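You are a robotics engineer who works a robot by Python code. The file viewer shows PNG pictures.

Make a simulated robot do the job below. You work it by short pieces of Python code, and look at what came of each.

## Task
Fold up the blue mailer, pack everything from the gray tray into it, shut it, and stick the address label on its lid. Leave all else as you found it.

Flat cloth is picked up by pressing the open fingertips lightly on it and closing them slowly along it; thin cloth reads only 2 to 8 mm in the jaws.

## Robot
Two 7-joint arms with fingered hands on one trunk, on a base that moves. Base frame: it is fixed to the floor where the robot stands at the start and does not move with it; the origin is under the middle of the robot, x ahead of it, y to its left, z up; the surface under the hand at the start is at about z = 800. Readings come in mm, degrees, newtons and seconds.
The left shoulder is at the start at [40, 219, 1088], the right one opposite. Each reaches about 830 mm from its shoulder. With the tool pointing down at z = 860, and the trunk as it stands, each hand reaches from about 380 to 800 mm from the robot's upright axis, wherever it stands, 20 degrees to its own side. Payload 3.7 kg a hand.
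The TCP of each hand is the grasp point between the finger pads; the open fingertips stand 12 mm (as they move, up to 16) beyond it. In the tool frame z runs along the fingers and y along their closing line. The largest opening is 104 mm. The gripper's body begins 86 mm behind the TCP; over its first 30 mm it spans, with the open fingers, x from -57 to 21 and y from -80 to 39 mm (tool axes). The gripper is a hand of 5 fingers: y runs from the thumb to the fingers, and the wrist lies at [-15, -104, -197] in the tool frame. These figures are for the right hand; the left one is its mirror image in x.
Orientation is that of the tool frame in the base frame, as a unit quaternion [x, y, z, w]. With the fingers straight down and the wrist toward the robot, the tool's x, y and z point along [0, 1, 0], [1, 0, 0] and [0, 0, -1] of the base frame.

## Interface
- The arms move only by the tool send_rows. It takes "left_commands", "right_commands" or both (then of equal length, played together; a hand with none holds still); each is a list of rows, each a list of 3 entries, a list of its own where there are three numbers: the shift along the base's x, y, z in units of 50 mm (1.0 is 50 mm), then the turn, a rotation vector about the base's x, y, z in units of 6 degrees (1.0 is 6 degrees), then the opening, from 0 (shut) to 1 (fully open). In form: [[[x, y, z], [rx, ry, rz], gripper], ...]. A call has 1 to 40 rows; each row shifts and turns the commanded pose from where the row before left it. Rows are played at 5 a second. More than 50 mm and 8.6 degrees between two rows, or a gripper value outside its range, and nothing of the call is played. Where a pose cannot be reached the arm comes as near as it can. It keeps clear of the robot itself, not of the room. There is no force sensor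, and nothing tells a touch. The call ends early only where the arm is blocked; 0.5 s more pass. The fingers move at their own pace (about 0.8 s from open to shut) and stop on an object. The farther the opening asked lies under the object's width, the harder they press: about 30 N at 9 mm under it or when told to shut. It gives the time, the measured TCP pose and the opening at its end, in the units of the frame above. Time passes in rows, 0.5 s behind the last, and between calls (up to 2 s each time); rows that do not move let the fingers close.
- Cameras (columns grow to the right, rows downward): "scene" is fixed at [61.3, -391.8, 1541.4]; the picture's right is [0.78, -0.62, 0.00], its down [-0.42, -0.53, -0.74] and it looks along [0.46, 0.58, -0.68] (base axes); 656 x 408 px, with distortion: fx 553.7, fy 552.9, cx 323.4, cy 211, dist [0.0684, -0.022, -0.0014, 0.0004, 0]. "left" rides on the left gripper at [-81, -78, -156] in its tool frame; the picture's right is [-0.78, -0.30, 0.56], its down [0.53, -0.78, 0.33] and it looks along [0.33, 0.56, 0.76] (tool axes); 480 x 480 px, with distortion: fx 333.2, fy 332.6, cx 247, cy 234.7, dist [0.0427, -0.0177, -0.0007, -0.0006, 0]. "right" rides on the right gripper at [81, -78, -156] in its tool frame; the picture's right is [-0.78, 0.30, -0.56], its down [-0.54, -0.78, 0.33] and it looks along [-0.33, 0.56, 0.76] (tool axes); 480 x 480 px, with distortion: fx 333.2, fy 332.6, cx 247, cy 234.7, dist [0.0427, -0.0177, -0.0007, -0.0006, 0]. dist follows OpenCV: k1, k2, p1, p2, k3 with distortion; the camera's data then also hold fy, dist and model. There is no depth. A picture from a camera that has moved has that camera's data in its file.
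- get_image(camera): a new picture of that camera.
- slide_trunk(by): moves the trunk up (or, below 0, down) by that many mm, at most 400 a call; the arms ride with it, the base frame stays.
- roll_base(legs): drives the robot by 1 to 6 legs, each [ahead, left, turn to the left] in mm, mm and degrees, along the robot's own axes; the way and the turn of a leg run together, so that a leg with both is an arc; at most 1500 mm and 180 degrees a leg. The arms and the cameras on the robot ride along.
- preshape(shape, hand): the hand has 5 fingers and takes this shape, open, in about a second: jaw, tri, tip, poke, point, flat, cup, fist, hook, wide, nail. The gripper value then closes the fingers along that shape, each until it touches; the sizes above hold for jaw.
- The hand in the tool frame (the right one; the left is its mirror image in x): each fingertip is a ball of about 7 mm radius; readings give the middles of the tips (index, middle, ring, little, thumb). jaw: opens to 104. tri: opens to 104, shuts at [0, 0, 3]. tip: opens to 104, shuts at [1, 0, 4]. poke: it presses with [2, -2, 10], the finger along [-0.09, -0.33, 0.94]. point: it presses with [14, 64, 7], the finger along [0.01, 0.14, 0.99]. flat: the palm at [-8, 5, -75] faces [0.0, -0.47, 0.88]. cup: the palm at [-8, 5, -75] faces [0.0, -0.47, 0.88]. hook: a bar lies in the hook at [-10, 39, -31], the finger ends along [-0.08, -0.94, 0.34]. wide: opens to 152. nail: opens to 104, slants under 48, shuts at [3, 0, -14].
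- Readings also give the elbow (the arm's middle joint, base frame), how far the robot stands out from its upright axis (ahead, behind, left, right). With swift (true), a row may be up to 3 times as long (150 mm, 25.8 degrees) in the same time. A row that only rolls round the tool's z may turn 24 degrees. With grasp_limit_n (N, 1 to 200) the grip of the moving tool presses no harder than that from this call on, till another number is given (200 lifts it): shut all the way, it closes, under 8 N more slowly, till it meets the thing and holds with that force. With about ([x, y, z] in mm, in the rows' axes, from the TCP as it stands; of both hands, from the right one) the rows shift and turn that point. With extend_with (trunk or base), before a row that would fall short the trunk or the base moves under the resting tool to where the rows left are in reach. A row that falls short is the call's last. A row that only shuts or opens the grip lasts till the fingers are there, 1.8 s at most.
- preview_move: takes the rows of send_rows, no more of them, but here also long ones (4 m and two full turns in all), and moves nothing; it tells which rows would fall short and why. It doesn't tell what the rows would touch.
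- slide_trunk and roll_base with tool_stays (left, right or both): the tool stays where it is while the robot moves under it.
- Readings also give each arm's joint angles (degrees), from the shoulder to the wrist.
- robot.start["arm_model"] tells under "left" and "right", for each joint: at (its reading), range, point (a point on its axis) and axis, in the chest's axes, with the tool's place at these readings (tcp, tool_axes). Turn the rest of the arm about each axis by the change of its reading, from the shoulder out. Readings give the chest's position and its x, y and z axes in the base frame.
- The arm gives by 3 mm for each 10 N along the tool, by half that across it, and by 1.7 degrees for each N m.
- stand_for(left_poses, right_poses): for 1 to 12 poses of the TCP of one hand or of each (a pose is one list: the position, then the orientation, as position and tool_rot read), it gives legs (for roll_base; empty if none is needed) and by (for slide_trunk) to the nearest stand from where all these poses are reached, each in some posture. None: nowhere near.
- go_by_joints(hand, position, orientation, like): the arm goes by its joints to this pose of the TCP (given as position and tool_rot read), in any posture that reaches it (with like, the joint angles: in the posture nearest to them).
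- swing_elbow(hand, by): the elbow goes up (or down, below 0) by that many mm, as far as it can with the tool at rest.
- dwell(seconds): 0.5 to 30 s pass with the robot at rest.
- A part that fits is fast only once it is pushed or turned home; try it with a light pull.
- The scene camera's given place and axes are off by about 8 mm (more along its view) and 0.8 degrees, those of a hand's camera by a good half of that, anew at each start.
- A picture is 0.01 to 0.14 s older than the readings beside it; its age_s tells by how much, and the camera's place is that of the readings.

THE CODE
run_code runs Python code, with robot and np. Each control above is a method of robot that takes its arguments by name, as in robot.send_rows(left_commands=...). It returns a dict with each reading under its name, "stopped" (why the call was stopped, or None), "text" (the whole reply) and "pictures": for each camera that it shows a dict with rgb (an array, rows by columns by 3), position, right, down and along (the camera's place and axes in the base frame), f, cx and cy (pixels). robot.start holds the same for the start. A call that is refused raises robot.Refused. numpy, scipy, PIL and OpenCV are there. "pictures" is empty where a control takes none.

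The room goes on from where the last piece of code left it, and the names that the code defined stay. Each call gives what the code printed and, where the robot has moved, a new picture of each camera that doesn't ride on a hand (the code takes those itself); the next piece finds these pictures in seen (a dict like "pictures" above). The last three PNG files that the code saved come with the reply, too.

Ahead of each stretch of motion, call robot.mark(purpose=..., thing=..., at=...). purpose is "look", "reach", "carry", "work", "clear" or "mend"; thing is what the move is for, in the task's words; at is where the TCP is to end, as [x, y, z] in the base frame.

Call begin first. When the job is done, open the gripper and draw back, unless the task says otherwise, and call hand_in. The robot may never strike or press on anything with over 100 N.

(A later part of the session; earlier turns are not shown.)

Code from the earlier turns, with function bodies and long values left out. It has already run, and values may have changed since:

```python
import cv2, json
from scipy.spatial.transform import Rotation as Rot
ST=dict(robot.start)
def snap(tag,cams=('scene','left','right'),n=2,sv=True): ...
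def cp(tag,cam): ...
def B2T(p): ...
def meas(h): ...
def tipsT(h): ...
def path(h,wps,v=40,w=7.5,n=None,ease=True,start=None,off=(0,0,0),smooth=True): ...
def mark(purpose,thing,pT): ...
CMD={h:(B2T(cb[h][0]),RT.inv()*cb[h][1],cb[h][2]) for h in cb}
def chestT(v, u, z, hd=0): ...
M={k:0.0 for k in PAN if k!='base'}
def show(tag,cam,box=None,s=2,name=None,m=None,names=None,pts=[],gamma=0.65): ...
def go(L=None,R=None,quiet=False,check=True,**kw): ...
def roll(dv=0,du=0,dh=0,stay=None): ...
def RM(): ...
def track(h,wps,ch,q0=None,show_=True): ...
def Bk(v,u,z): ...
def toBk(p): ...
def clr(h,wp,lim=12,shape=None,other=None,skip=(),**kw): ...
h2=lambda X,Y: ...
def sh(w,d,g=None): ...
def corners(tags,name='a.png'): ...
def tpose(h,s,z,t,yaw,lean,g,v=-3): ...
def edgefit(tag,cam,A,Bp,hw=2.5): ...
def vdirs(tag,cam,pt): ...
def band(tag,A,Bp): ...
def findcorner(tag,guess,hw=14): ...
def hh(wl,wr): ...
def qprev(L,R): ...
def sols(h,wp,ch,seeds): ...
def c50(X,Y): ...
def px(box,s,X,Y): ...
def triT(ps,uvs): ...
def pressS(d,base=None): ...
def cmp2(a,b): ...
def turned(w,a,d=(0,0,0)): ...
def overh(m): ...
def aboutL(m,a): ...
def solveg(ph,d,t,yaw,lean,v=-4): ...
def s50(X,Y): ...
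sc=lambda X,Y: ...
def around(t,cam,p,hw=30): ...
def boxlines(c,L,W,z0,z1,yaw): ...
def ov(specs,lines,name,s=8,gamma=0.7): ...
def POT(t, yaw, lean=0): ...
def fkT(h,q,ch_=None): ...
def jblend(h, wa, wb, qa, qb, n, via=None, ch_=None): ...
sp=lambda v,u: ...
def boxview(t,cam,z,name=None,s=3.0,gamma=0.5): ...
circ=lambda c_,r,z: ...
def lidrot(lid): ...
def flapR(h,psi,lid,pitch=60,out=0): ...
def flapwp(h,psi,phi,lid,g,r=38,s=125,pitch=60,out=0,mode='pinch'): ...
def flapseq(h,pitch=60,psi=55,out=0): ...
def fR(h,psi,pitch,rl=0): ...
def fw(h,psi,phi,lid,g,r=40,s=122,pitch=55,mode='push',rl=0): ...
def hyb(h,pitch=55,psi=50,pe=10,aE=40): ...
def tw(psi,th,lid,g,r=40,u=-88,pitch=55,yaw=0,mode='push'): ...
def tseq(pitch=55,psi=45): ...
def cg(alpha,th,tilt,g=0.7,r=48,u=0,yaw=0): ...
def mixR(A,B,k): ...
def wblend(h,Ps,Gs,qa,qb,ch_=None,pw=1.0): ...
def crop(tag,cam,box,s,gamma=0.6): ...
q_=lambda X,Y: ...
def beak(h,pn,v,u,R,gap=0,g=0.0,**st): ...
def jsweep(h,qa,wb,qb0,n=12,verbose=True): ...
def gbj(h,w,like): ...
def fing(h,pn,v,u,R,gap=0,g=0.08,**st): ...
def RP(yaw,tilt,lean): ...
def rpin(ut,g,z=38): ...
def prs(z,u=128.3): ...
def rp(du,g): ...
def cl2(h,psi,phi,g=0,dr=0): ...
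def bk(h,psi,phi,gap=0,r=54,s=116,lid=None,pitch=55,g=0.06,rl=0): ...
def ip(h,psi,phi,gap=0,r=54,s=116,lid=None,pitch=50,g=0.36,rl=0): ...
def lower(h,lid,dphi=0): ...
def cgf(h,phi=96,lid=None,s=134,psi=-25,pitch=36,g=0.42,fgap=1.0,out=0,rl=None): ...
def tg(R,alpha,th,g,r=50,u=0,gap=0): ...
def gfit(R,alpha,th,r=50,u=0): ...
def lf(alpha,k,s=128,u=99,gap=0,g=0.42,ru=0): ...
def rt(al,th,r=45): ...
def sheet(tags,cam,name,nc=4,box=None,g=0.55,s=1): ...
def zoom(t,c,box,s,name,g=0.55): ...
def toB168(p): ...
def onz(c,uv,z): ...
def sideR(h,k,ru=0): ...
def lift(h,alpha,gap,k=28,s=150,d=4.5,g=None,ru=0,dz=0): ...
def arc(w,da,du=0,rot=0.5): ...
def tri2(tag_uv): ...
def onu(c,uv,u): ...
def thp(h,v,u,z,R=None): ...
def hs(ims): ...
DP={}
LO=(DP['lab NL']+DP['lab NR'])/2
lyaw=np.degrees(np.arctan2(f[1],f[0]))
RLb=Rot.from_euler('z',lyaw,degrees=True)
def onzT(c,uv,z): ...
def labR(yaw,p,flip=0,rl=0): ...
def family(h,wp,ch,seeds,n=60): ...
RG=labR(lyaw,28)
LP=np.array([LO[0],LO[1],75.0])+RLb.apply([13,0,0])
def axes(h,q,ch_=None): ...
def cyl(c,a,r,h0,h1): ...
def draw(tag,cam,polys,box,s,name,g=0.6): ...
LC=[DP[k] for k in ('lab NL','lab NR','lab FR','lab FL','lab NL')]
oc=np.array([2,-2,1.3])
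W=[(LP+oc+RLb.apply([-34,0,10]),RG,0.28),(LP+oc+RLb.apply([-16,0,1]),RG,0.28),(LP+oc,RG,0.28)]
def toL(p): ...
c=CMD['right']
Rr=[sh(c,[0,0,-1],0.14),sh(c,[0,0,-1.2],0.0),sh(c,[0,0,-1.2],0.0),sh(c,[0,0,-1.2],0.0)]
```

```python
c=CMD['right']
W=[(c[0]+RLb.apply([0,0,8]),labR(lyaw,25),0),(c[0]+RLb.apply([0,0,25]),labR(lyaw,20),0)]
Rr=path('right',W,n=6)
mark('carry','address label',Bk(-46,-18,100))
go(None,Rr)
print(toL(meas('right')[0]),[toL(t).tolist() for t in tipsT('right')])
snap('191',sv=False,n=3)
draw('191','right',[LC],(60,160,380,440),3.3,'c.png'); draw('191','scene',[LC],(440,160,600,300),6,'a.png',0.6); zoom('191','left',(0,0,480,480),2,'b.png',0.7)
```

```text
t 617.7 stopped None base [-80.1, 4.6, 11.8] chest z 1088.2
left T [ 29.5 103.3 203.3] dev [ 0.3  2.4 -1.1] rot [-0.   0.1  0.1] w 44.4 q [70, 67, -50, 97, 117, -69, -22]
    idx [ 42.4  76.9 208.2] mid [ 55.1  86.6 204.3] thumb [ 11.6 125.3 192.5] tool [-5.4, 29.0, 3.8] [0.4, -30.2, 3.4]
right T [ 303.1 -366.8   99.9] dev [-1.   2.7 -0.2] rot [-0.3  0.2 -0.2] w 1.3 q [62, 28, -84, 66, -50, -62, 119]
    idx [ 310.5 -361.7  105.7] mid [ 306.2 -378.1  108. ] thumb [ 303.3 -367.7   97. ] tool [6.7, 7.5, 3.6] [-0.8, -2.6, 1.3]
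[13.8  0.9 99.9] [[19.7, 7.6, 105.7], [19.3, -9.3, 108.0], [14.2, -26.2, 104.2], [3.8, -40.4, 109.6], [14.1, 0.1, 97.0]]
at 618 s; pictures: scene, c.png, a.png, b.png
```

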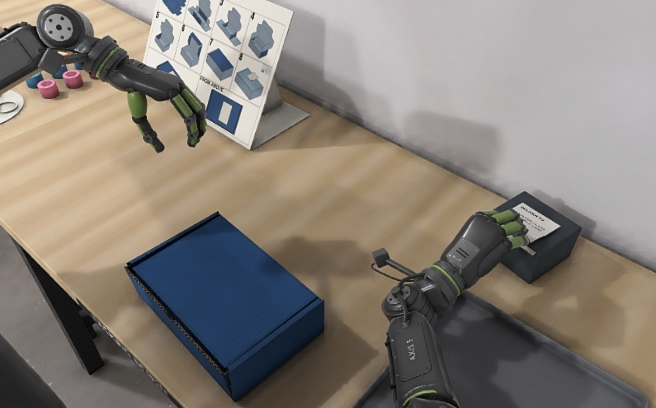

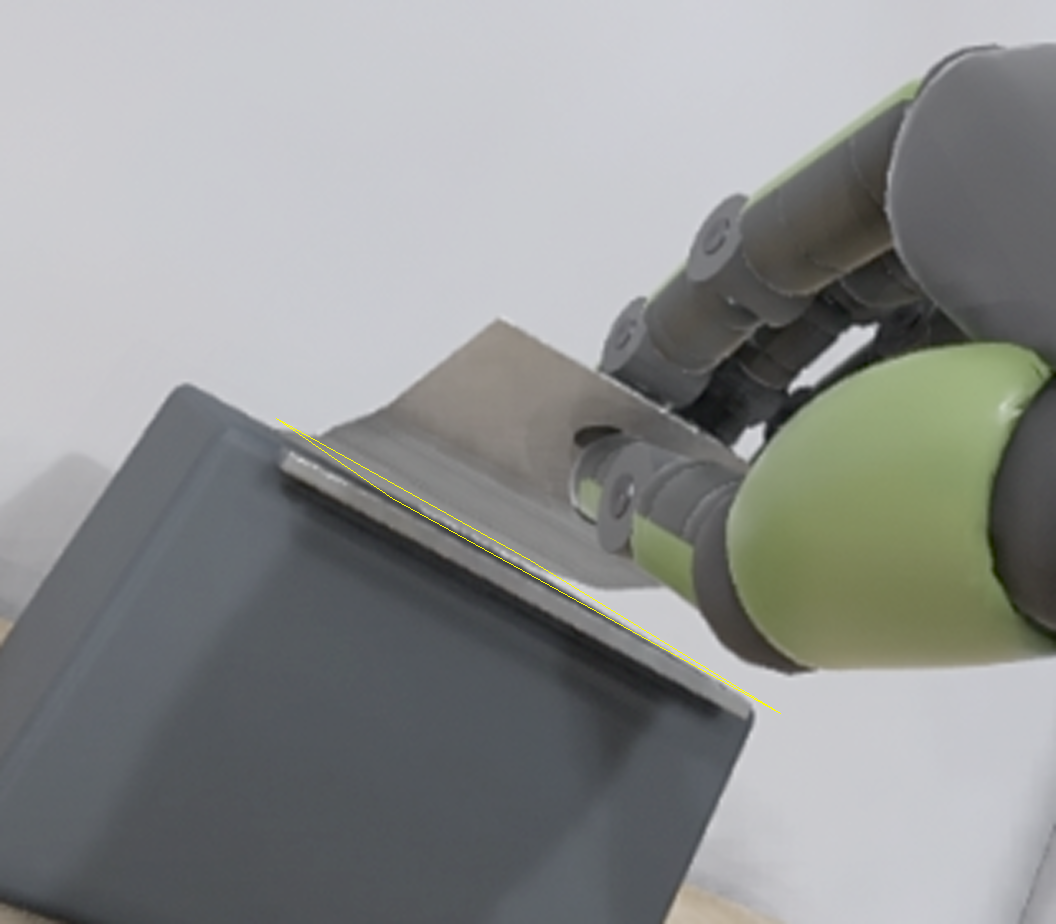

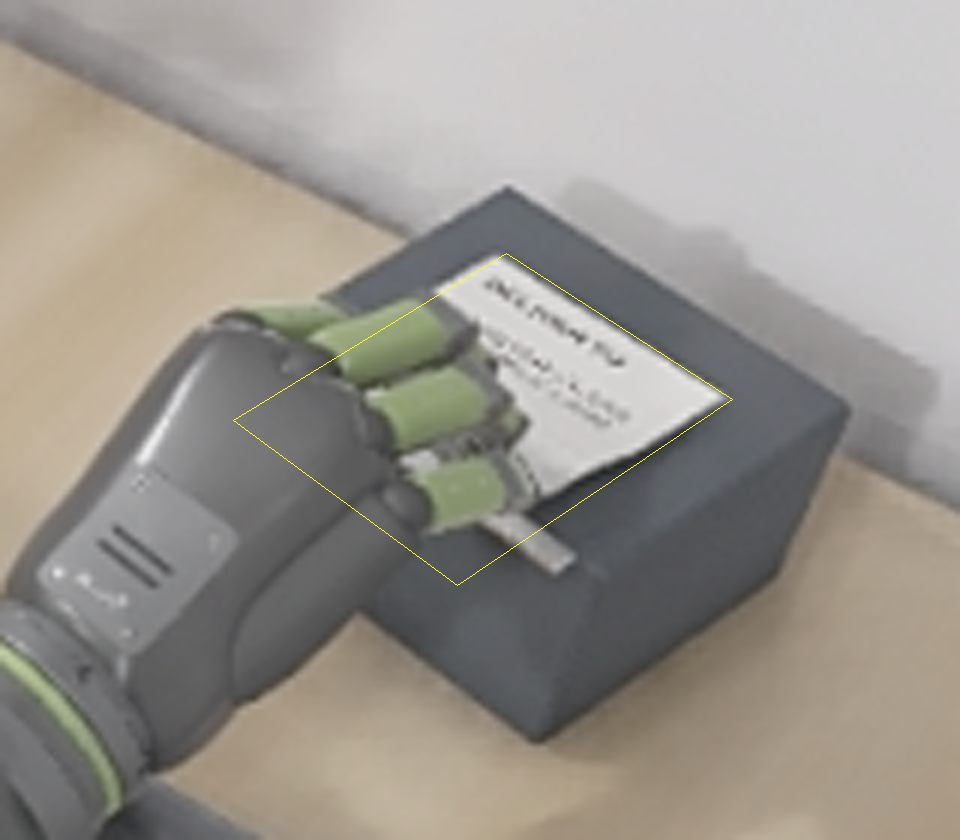

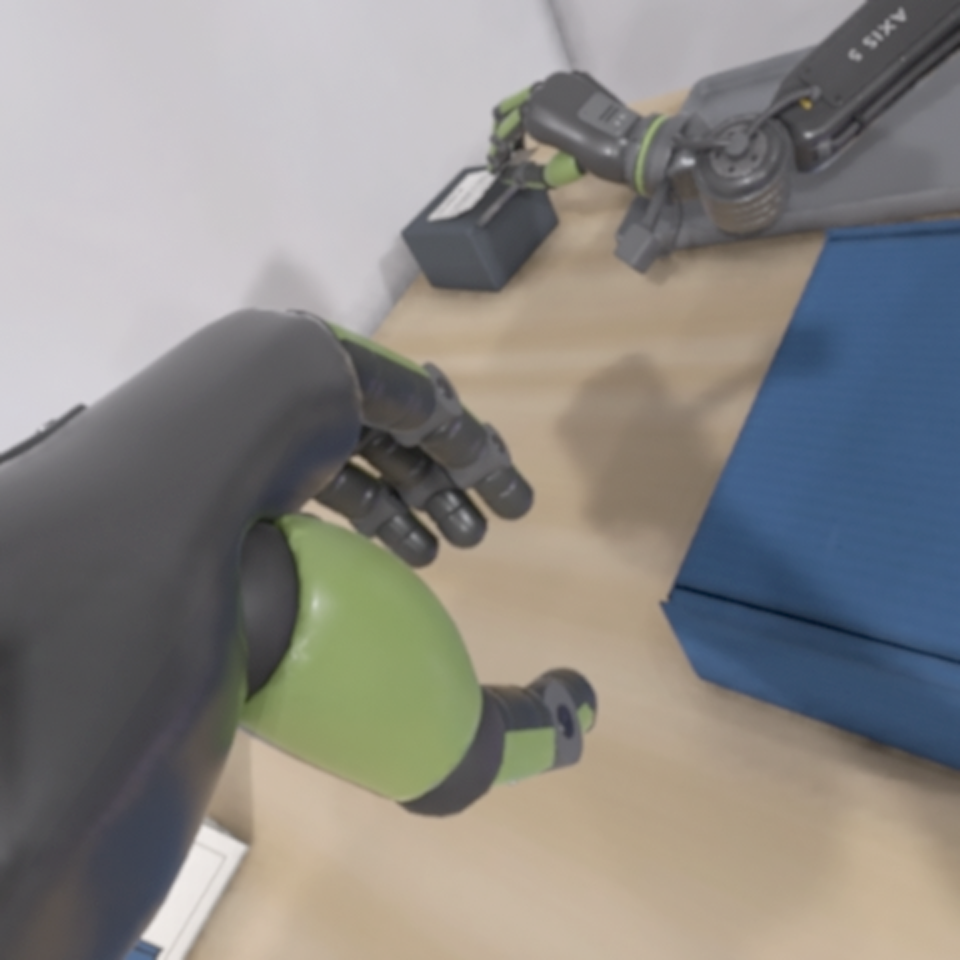

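```python
c=CMD['right']
RC=labR(M['yaw'],8)
W=[(c[0]+RLb.apply([-12,0,32]),labR(lyaw,15),0),(np.array([235,-325,190.]),labR(-11,10),0),(np.array([170,-250,222.]),labR(-8,8),0),(np.array([125,-200,226.]),RC,0)]
Rr=path('right',W,v=28)
for w in Rr: print(np.round(w[0]),clr('right',w,30))
print(qprev(None,Rr))
go(None,Rr)
print('elbow',np.round(B2T(ST['right_elbow'])))
snap('192',sv=False,n=3)
zoom('192','right',(0,100,400,480),2.5,'c.png'); zoom('192','left',(0,0,480,480),2,'b.png',0.7); zoom('192','scene',(230,80,600,330),3,'a.png',0.6)
```

```text
[ 301. -369.  112.] BENCH:wr 30, TRAY:wr -8
[ 293. -367.  131.] TRAY:wr -1
[ 280. -360.  151.] TRAY:wr 13
[ 263. -348.  168.] TRAY:wr 26
[ 245. -334.  183.] 
[ 229. -319.  194.] 
[ 213. -302.  204.] 
[ 197. -283.  213.] sR:wr 28, tR:wr 28
[ 181. -263.  220.] lid:wr 30, eBR:wr 30, sR:wr 26, tR:wr 25, iR:wr 28
[ 165. -244.  223.] lid:wr 26, flR:wr 27, eBR:wr 29, sR:wr 24, tR:wr 23, iR:wr 25
[ 148. -225.  225.] lid:wr 25, flR:wr 26, sR:wr 26, tR:wr 24, iR:wr 25
[ 133. -209.  226.] lid:wr 26, flR:wr 27, sR:wr 29, tR:wr 26, iR:wr 27
[ 125. -200.  226.] lid:wr 26, flR:wr 28, tR:wr 28, iR:wr 28
ok
t 620.7 stopped None base [-80.1, 4.6, 11.8] chest z 1087.3
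left T [ 29.4 103.3 203.3] dev [ 0.2  2.4 -1.1] rot [-0.   0.1  0.1] w 44.4 q [70, 67, -50, 97, 117, -70, -22]
    idx [ 42.3  76.9 208.2] mid [ 55.   86.6 204.3] thumb [ 11.5 125.3 192.5] tool [-5.4, 29.0, 3.8] [0.4, -30.2, 3.4]
right T [ 122.1 -195.9  224.6] dev [-2.9  4.1 -1.4] rot [-0.3  0.4 -0.4] w 1.3 q [63, 25, -86, 110, -54, -90, 88]
    idx [ 128.1 -189.5  230.4] mid [ 124.8 -207.6  232.7] thumb [ 123.4 -195.9  221.7] tool [7.1, 6.5, 4.3] [0.2, -2.7, 1.7]
elbow [-138. -477.  152.]
at 621 s; pictures: scene, c.png, b.png, a.png
```

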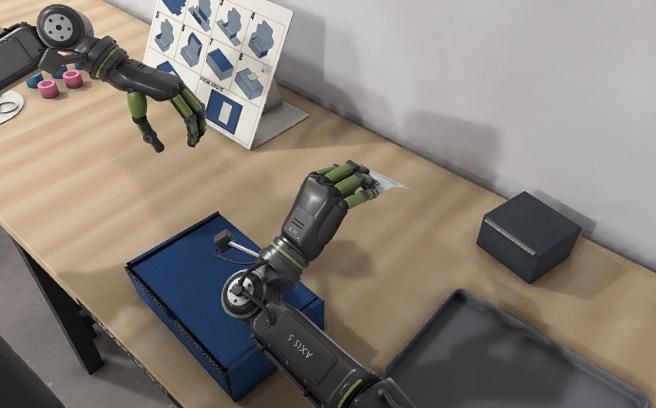

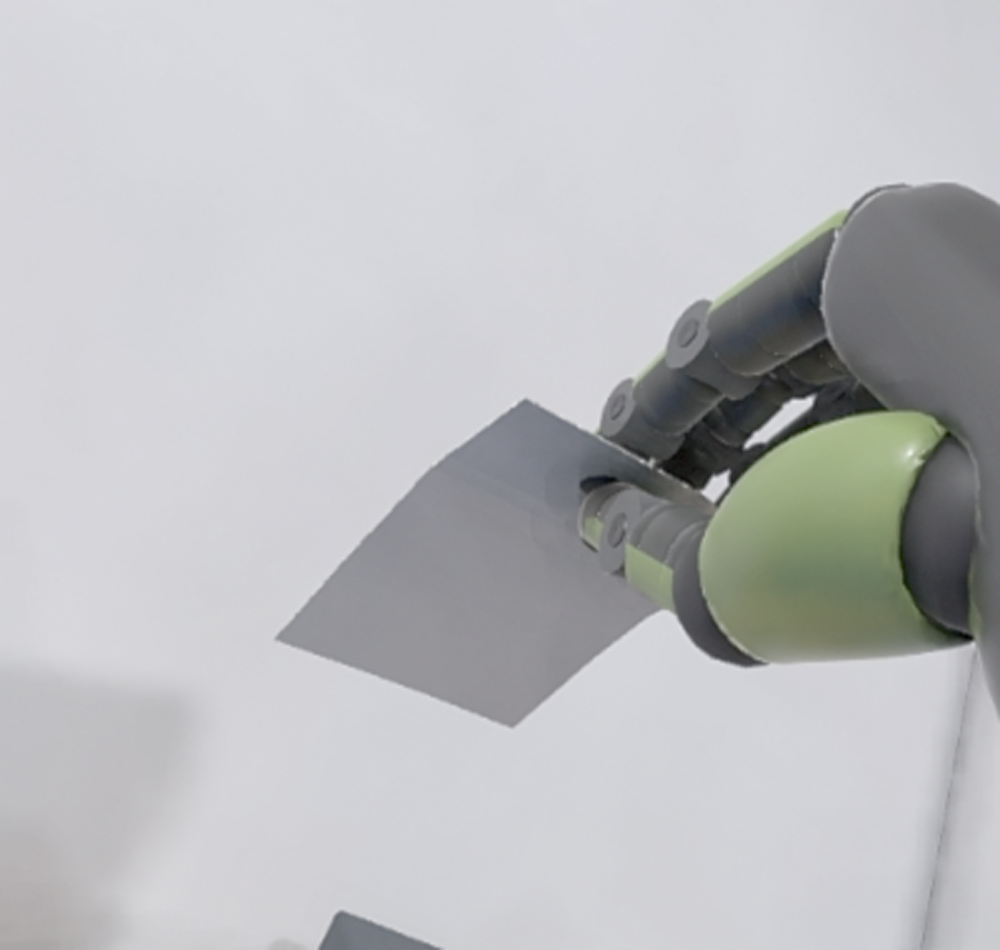

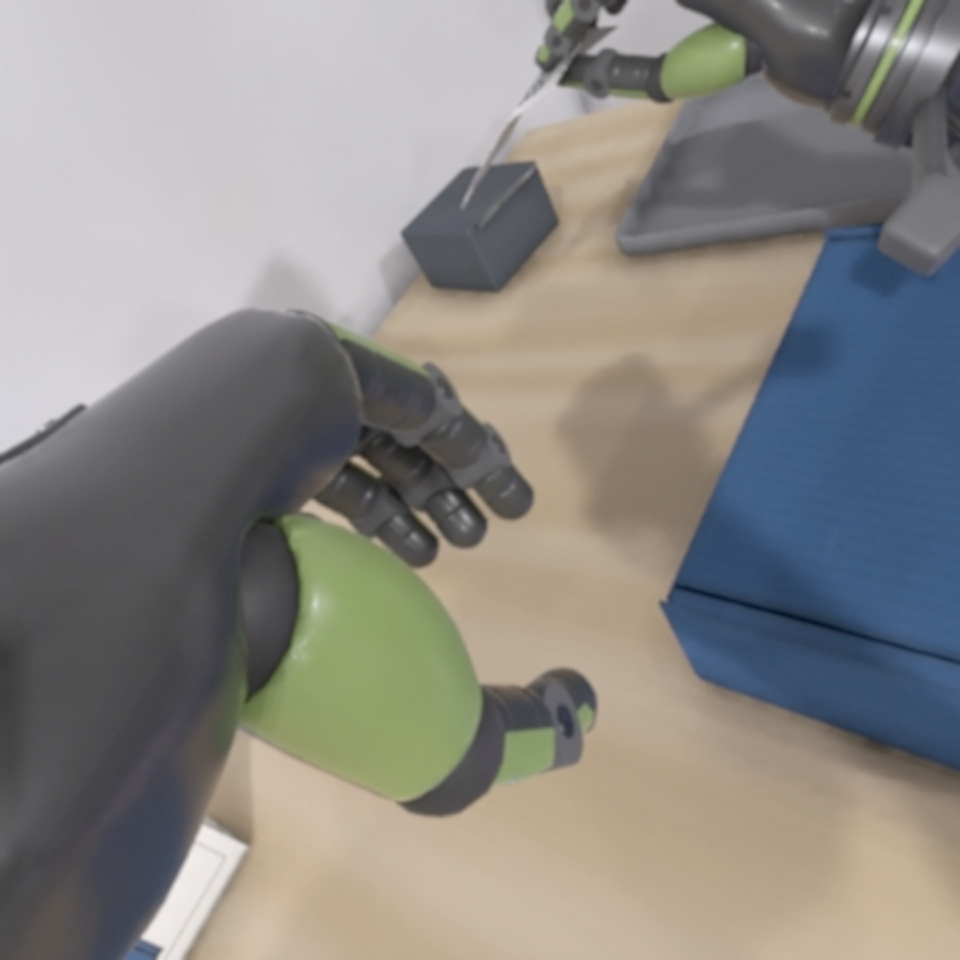

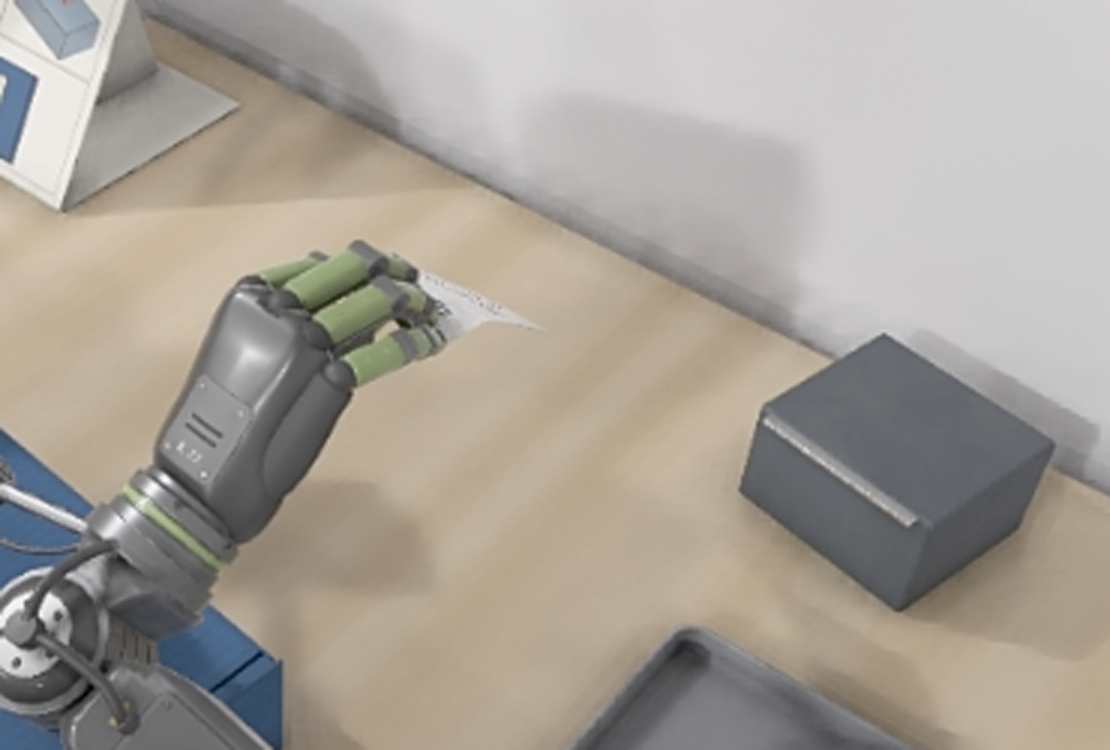

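```python
cr,cl,cs=cp('192','right'),cp('192','left'),cp('192','scene')
pr=lambda X,Y: px((0,100),2.5,X,Y)
FL,r1=triT([cr,cl],[pr(276,638),h2(463,208)]); FR,r2=triT([cr,cs],[pr(513,727),px((230,80),3,546,331)]); NL,r3=triT([cr,cl],[pr(527,400),h2(613,27)])
p,R=meas('right'); Rh=Rot.from_euler('z',M['yaw'],degrees=True)
for n_,x,r in [('FL',FL,r1),('FR',FR,r2),('NL',NL,r3)]: print(n_,np.round(Rh.inv().apply(x-p),1),r)
print(np.linalg.norm(FL-FR),np.linalg.norm(FL-NL))
A=cp('186','scene')['rgb'].astype(float); B=cs['rgb'].astype(float)
for nm_,b in [('tray corner',(435,280,490,315)),('dispenser',(505,250,585,290))]:
    a_=cv2.cvtColor(A[b[1]:b[3],b[0]:b[2]].astype(np.float32),cv2.COLOR_RGB2GRAY); b_=cv2.cvtColor(B[b[1]:b[3],b[0]:b[2]].astype(np.float32),cv2.COLOR_RGB2GRAY)
    print(nm_,cv2.phaseCorrelate(a_,b_,cv2.createHanningWindow(a_.shape[::-1],cv2.CV_32F)))
zoom('192','left',(200,0,360,130),7,'b.png',0.8)
# instruction picture, rectified
im=cp('177','right')['rgb']; zoom('177','right',(110,200,190,270),12,'a.png',0.9); zoom('165','left',(190,60,300,170),9,'c.png',0.9)
```

```text
FL [ 81.3  37.9 -55.1] [ 0.5 -0.2 -0.   1.1]
FR [ 85.8 -37.  -50.3] [-0.3 -0.6  0.3  1.4]
NL [-31.8  37.9  -0. ] [ 16.3  -5.7 -14.2  28.2]
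75.23748335523295 125.80211050966659
tray corner ((0.18670159618788063, -0.07923353598966187), 0.9896696360022933)
dispenser ((-0.007428125874149316, 0.10069651440244343), 0.8050502179563046)
at 621 s; pictures: b.png, a.png, c.png
```

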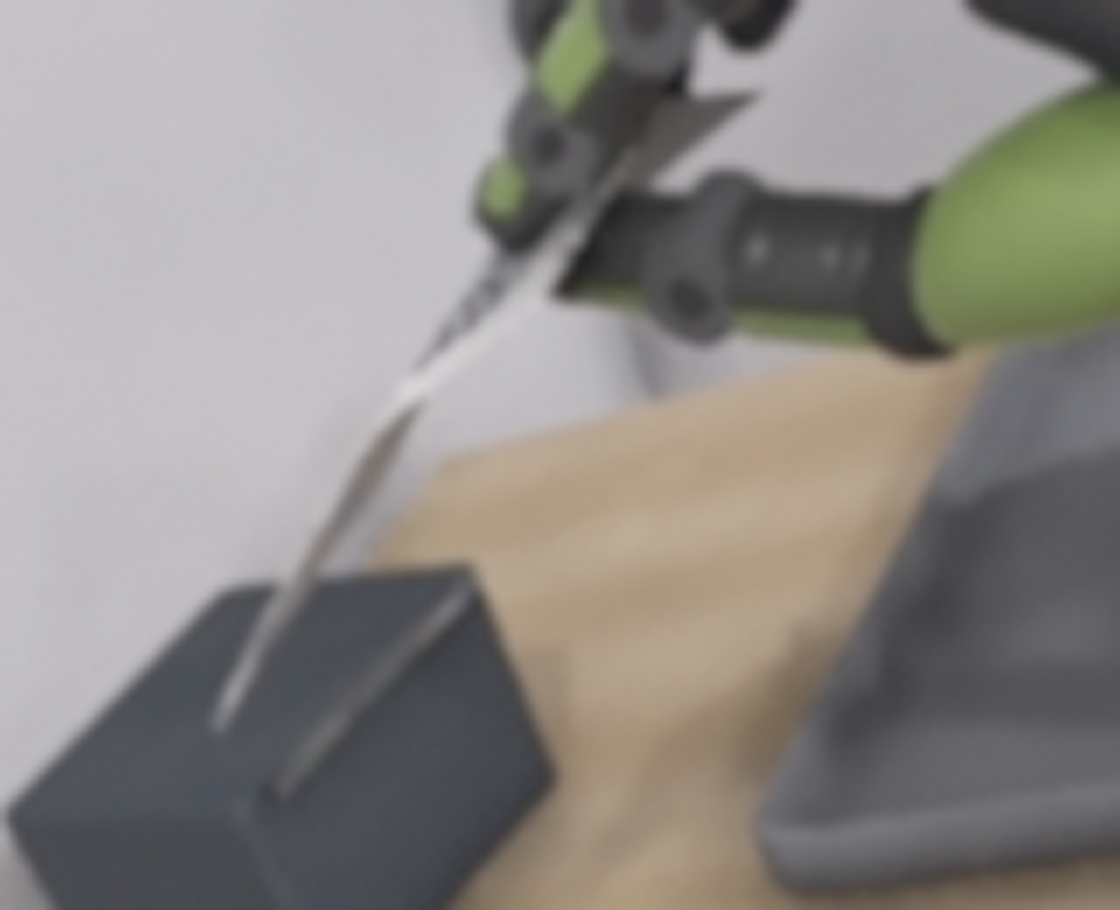

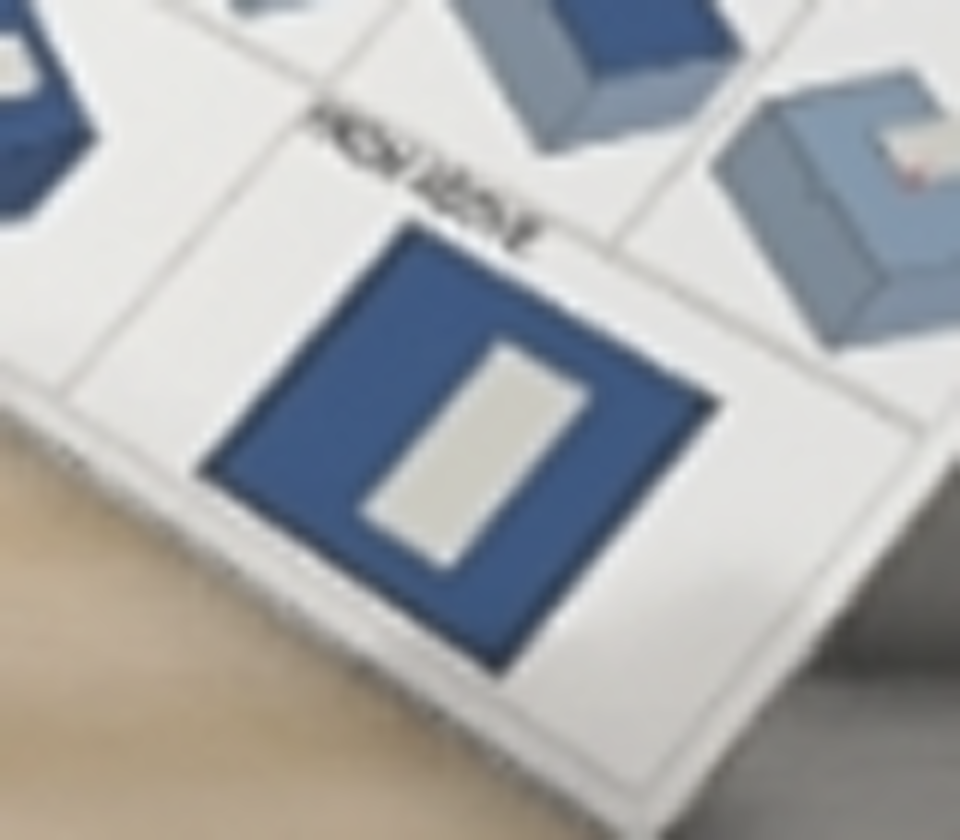

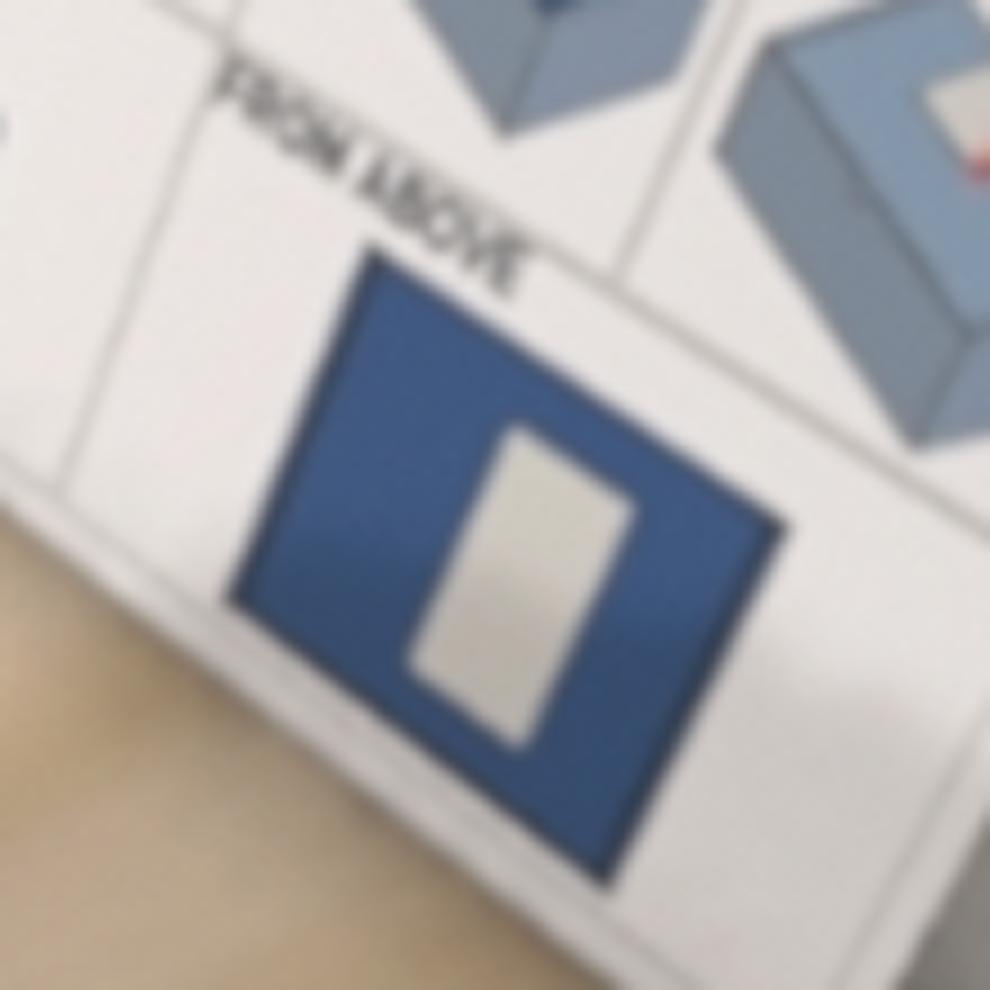

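```python
dst=np.float32([[86.5,133.5],[86.5,-133.5],[-86.5,-133.5],[-86.5,133.5]])
for B_,L_ in [([(412,220),(722,403),(499,680),(194,470)],[(503,338),(592,392),(447,575),(358,515)]),([(370,243),(790,523),(608,892),(226,600)],[(515,423),(638,505),(523,755),(405,668)])]:
    H=cv2.getPerspectiveTransform(np.float32(B_),dst); q=cv2.perspectiveTransform(np.float32([L_]),H)[0]; print(np.round(q,1).tolist(),q.mean(0))
show('187','scene',(100,180,350,408),4,'a.png',names=['lid','front','sR'])
chB=chestT(-672,-44,1087,0)
def layR(p,rl=0): return RM()*Rot.from_euler('x',rl,degrees=True)*labR(0,p)
UL=-18
for v,h,p in [(-23.5,100,8),(-23.5,55,8),(-33,35,15),(-39,18,22)]:
    w=(Bk(v,UL,79+h),layR(p),0.0); q,out=track('right',[w],chB,show_=False); print(v,h,p,np.round(q),round(out[0][1]),clr('right',w,15,other=sh(CMD['left'],[-230,100,0])))
for v in (40,12,-15,-42):
    wl=thp('left',v,UL,88); q,out=track('left',[wl],chB,show_=False); print(v,np.round(q),round(out[0][1]),hh(wl,w))
```

```text
[[57.20000076293945, 19.200000762939453], [57.099998474121094, -57.0], [-59.0, -60.20000076293945], [-58.900001525878906, 16.700000762939453]] [ -0.9069452 -20.351606 ]
[[57.20000076293945, 17.799999237060547], [58.0, -60.29999923706055], [-60.0, -61.0], [-60.599998474121094, 19.100000381469727]] [ -1.3440361 -21.106216 ]
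-23.5 100 8 [ 59.  24. -87. 101. -59. -86.  97.] 29 
-23.5 55 8 [ 56.  22. -91.  95. -62. -88. 103.] 27 
-33 35 15 [ 54.  23. -88.  99. -58. -87.  99.] 28 front:th2 8, lid:th2 11, tuck:th2 12
-39 18 22 [ 51.  23. -85. 102. -52. -86.  95.] 29 front:th3 1, lid:th5 -0, tuck:th3 2
40 [ 80.  -5. -55.  24.  93. -56. -35.] 18 (54, 'th4', 'idx6')
12 [ 75.   4. -59.  46.  89. -55. -21.] 27 (26, 'th5', 'idx6')
-15 [ 73.  10. -61.  59.  85. -54. -13.] 33 (-1, 'th5', 'idx6')
-42 [ 71.  14. -62.  70.  82. -53.  -5.] 37 (-11, 'th6', 'th6')
at 621 s; pictures: a.png
```

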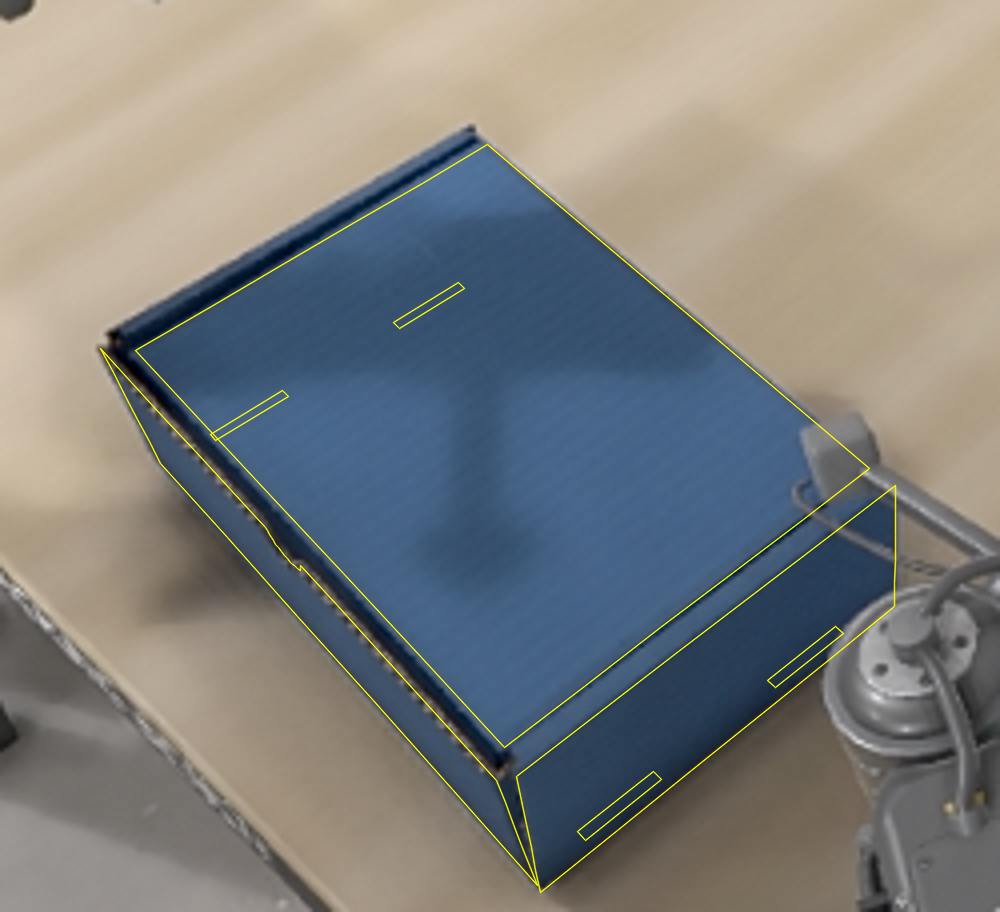

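```python
UL=-20.5
chB=chestT(-642,-56,1087,0)
for v,h,p in [(-26,100,8),(-26,55,8),(-35,35,14),(-41,20,20)]:
    w=(Bk(v,UL,79+h),layR(p),0.0); q,out=track('right',[w],chB,show_=False); print(v,h,p,np.round(q),round(out[0][1]),clr('right',w,15,other=sh(CMD['left'],[-200,88,0])))
q,out=track('left',[thp('left',40,UL,88)],chB,show_=False); print(np.round(q),out)
mark('carry','address label',Bk(-41,UL,99))
roll(-200,88,0)
snap('193',sv=False,n=3)
zoom('193','right',(0,100,400,480),2.5,'c.png'); zoom('193','left',(0,0,480,480),2,'b.png',0.7)
```

```text
-26 100 8 [ 57.  23. -88. 106. -61. -90.  92.] 25 
-26 55 8 [ 55.  22. -92. 100. -64. -92.  98.] 23 
-35 35 14 [ 52.  22. -90. 103. -61. -92.  96.] 23 front:th2 7, lid:th3 11, tuck:th2 11
-41 20 20 [ 50.  23. -88. 106. -56. -91.  93.] 24 front:th3 1, lid:th4 1, tuck:th3 3
[ 75.   6. -59.  48.  89. -55. -21.] [(np.float64(0.02009315512964159), np.float64(28.75531815906739))]
t 622.8 stopped None base [-293.1, 48.8, 11.6] chest z 1087.8
left T [-170.8  190.3  202.5] dev [-1.9  3.2 -1.9] rot [-0.  0.  0.] w 44.4 q [70, 67, -50, 97, 117, -70, -22]
    idx [-158.   163.9  207.4] mid [-145.3  173.5  203.5] thumb [-188.6  212.4  191.7] tool [-5.4, 29.0, 3.8] [0.4, -30.2, 3.4]
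right T [ -78.4 -109.   226.6] dev [-4.2  5.   0.6] rot [-0.4 -0.1 -0.2] w 1.3 q [63, 25, -86, 110, -55, -90, 89]
    idx [ -72.4 -102.6  232.4] mid [ -75.7 -120.7  234.7] thumb [ -77.  -109.   223.7] tool [7.1, 6.5, 4.3] [0.2, -2.7, 1.7]
robot in T [-641.3  -56.     0. ]
at 623 s; pictures: scene, c.png, b.png
```

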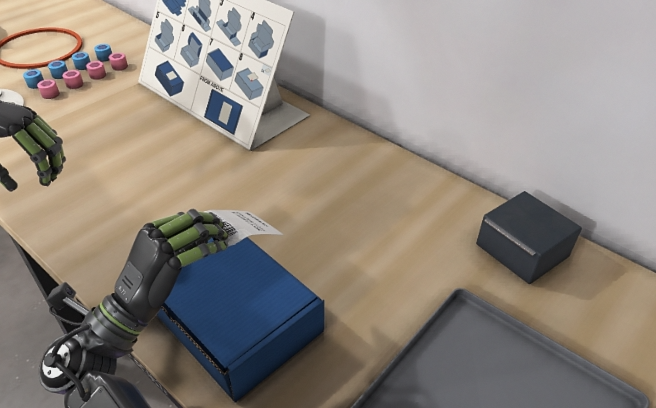

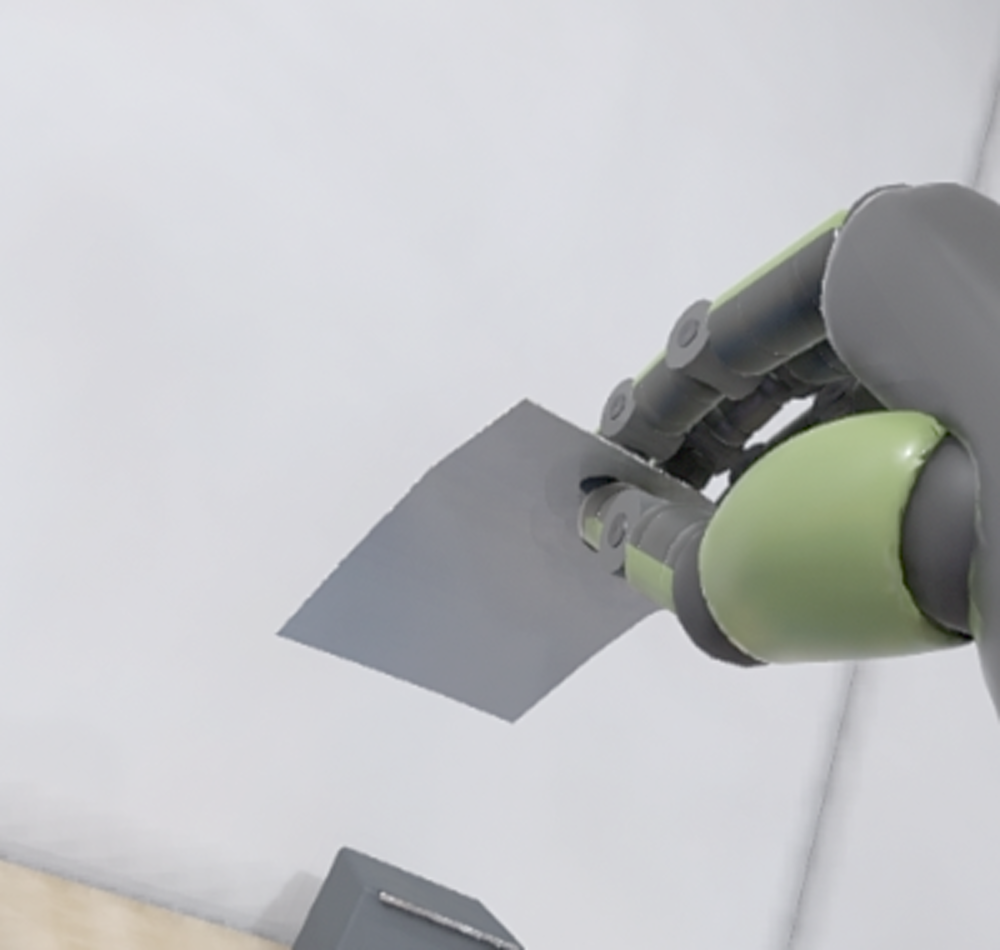

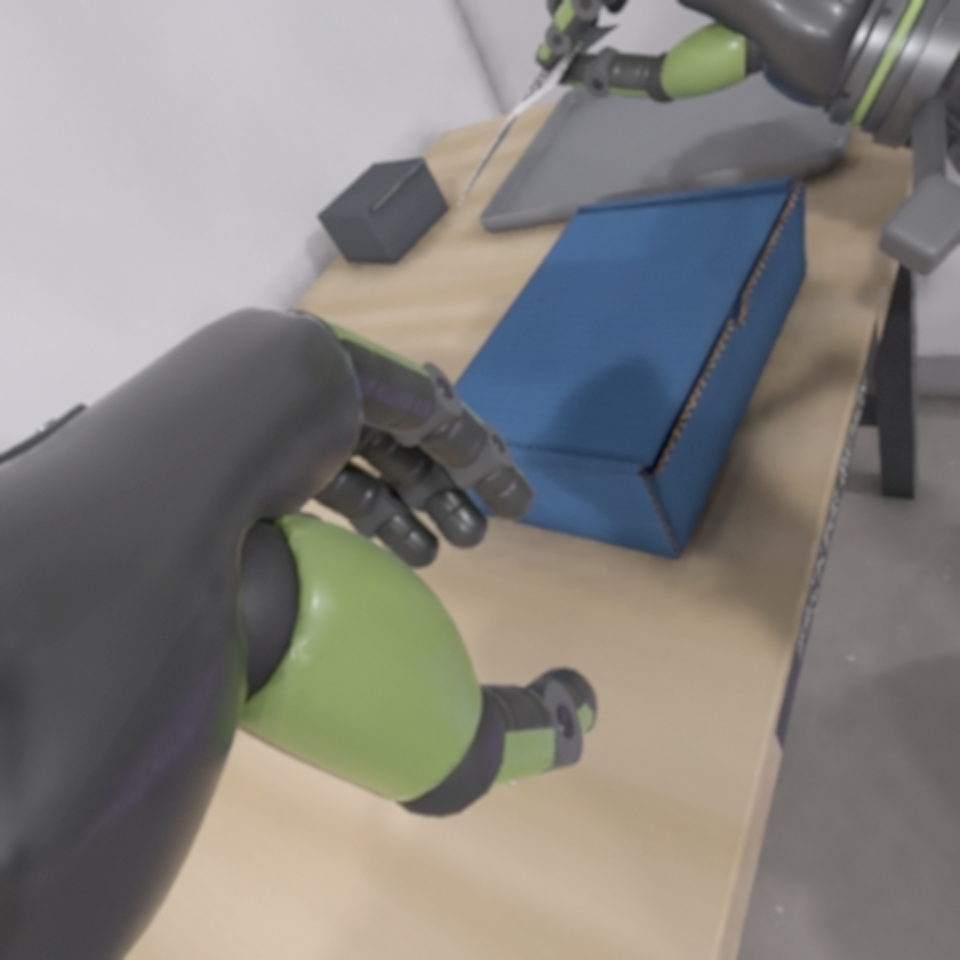

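```python
oc=np.array([3.2,-4.3,0.5])
def lay(v,h,p,u=UL,rl=3.0,yaw=0): return (Bk(v,u,79+h)+oc,Rot.from_euler('z',yaw,degrees=True)*layR(p,rl),0.0)
Rr=path('right',[lay(-27,63,8,UL-2.5)],n=8)
wl=thp('left',15,75,135)
L=path('left',[wl],n=8)
print(qprev(L,Rr),hh(wl,Rr[-1]),clr('right',Rr[-1],30,other=wl))
go(L,Rr)
print('elbow',np.round(B2T(ST['right_elbow'])))
snap('194',sv=False,n=3)
TG=[Bk(57.3,UL+38.9,79),Bk(57.3,UL-38.9,79),Bk(-59.2,UL-38.9,79),Bk(-59.2,UL+38.9,79),Bk(57.3,UL+38.9,79)]
draw('194','right',[TG],(0,200,400,480),2.5,'c.png'); draw('194','left',[TG],(120,0,480,300),3,'b.png'); draw('194','scene',[TG],(150,190,340,360),5.5,'a.png')
```

```text
ok (72, 'idx6', 'idx6') front:th1 27, lid:th2 29, tuck:th2 29
t 625.5 stopped None base [-293.1, 48.8, 11.6] chest z 1090.7
left T [-23.  -31.  142.4] dev [-2.3  3.  -2.5] rot [0.1 0.2 0. ] w 44.4 q [77, 24, -61, 65, 96, -60, -17]
    idx [-10.2 -57.4 147.3] mid [  2.6 -47.9 143.3] thumb [-40.8  -8.9 131.6] tool [-5.4, 29.0, 3.8] [0.4, -30.2, 3.4]
right T [ -91.6 -104.6  143.4] dev [-3.6  4.6  0.9] rot [-0.1 -0.1 -0.4] w 0.6 q [54, 22, -90, 102, -65, -93, 99]
    idx [ -86.8 -100.6  149.5] mid [ -89.  -116.7  150.8] thumb [ -89.7 -104.3  139. ] tool [4.8, 6.4, 3.5] [0.3, -4.1, 2.5]
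elbow [-363. -374.  113.]
at 626 s; pictures: scene, c.png, b.png, a.png
```

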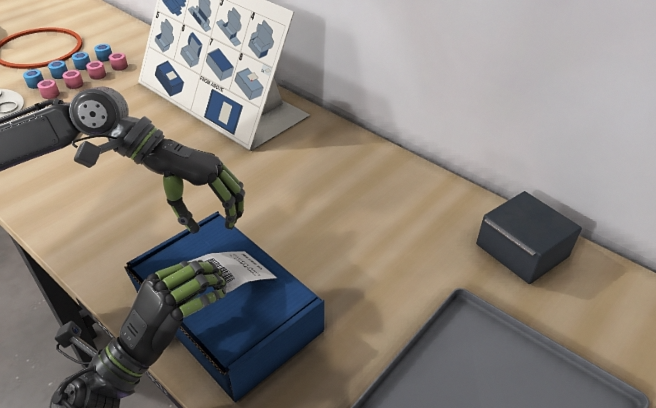

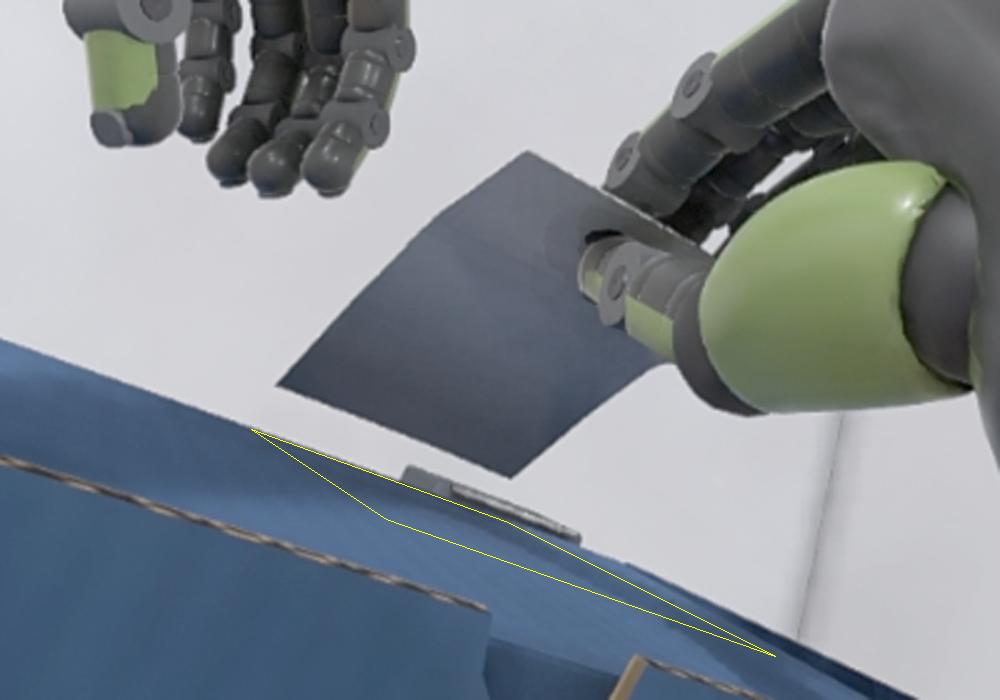

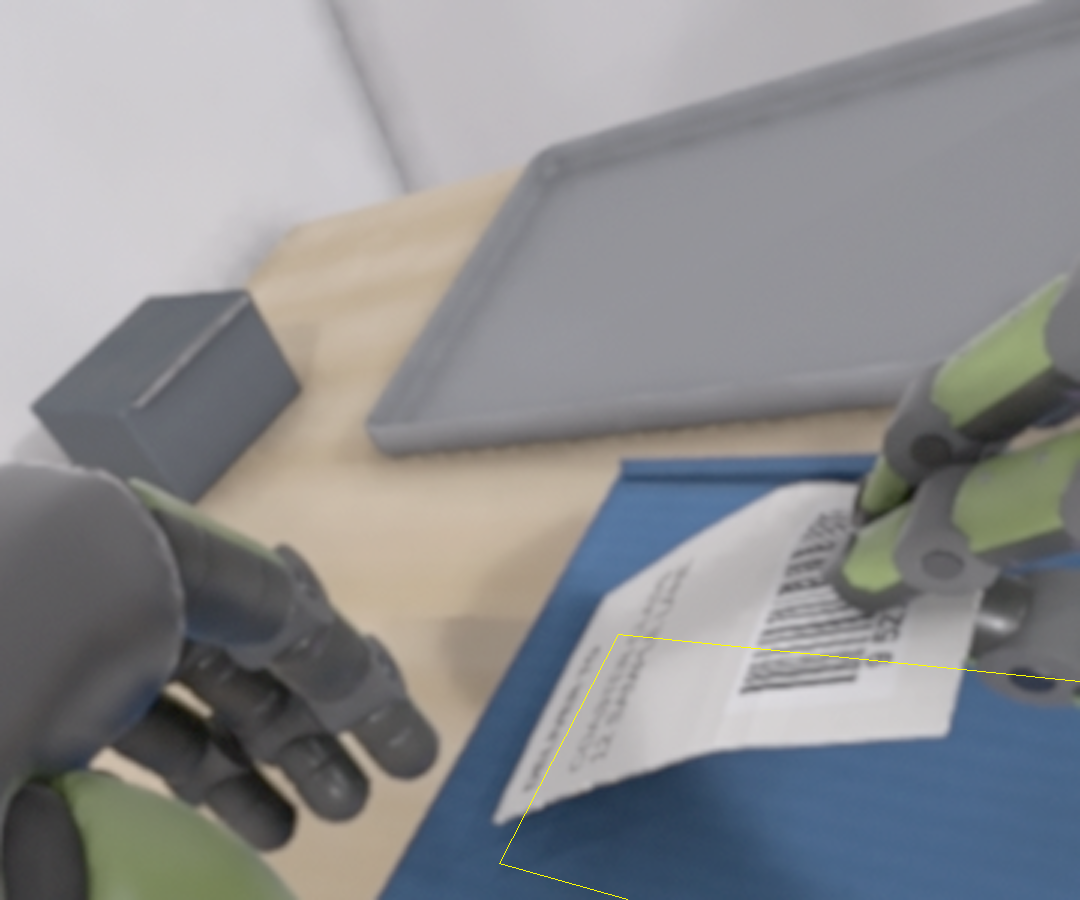

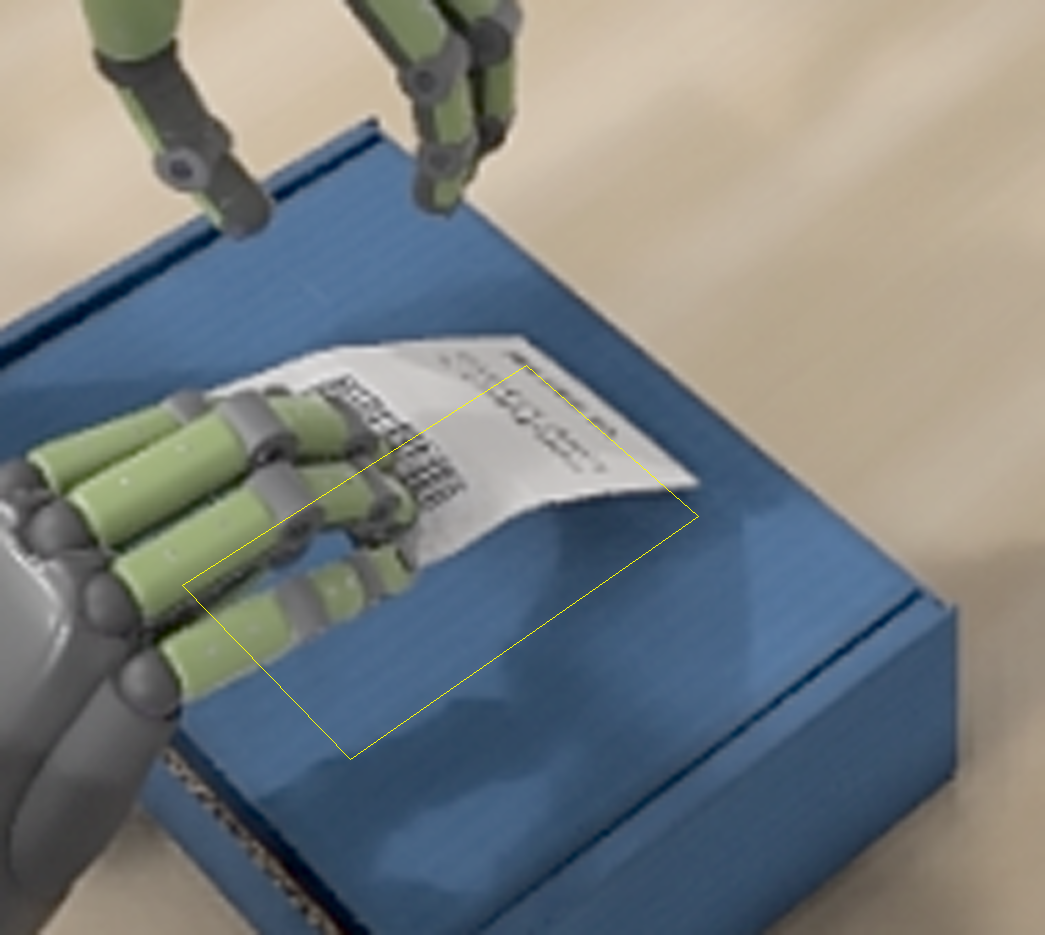

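```python
cr,cl,cs=cp('194','right'),cp('194','left'),cp('194','scene')
pr=lambda X,Y: px((0,200),2.5,X,Y); pl=lambda X,Y: px((120,0),3,X,Y); ps=lambda X,Y: px((150,190),5.5,X,Y)
for n_,cs_,uv in [('FL',[cr,cl,cs],[pr(277,384),pl(494,824),ps(522,337)]),('FR',[cr,cl,cs],[pr(511,478),pl(606,594),ps(701,485)]),('NL',[cr,cl],[pr(528,151),pl(948,736)]),('bendL',[cl,cs],[pl(712,750),ps(335,348)]),('bendR',[cl,cs],[pl(795,483),ps(528,510)])]:
    x,r=triT(cs_,uv); print(n_,np.round(toBk(x),1),r)
print('TCP',np.round(toBk(meas('right')[0]),1))
x,r=triT([cl,cs],[pl(622,461),ps(955,604)]); print('box BR top corner',np.round(toBk(x),1),r)
```

```text
FL [56.  16.7 91.1] [ 2.4  0.2 -1.5  2.5 -0.   0.9]
FR [ 59.3 -60.   90.9] [ 3.1 -0.3 -1.7  3.1  0.3  0.1]
NL [-58.5 179.6  50. ] [-10210.9 -10260.1 -10435.7 -10245. ]
bendL [ -6.6  12.4 136. ] [-0.6 -0.3 -1.2  1.4]
bendR [  2.3 -62.4 131.1] [ 0.2  0.1  0.4 -0.4]
TCP [-27.5 -22.7 143.4]
box BR top corner [  86.2 -132.    81. ] [-0.3 -0.1 -0.2  0.4]
at 626 s; pictures: none, as the robot has not moved
```

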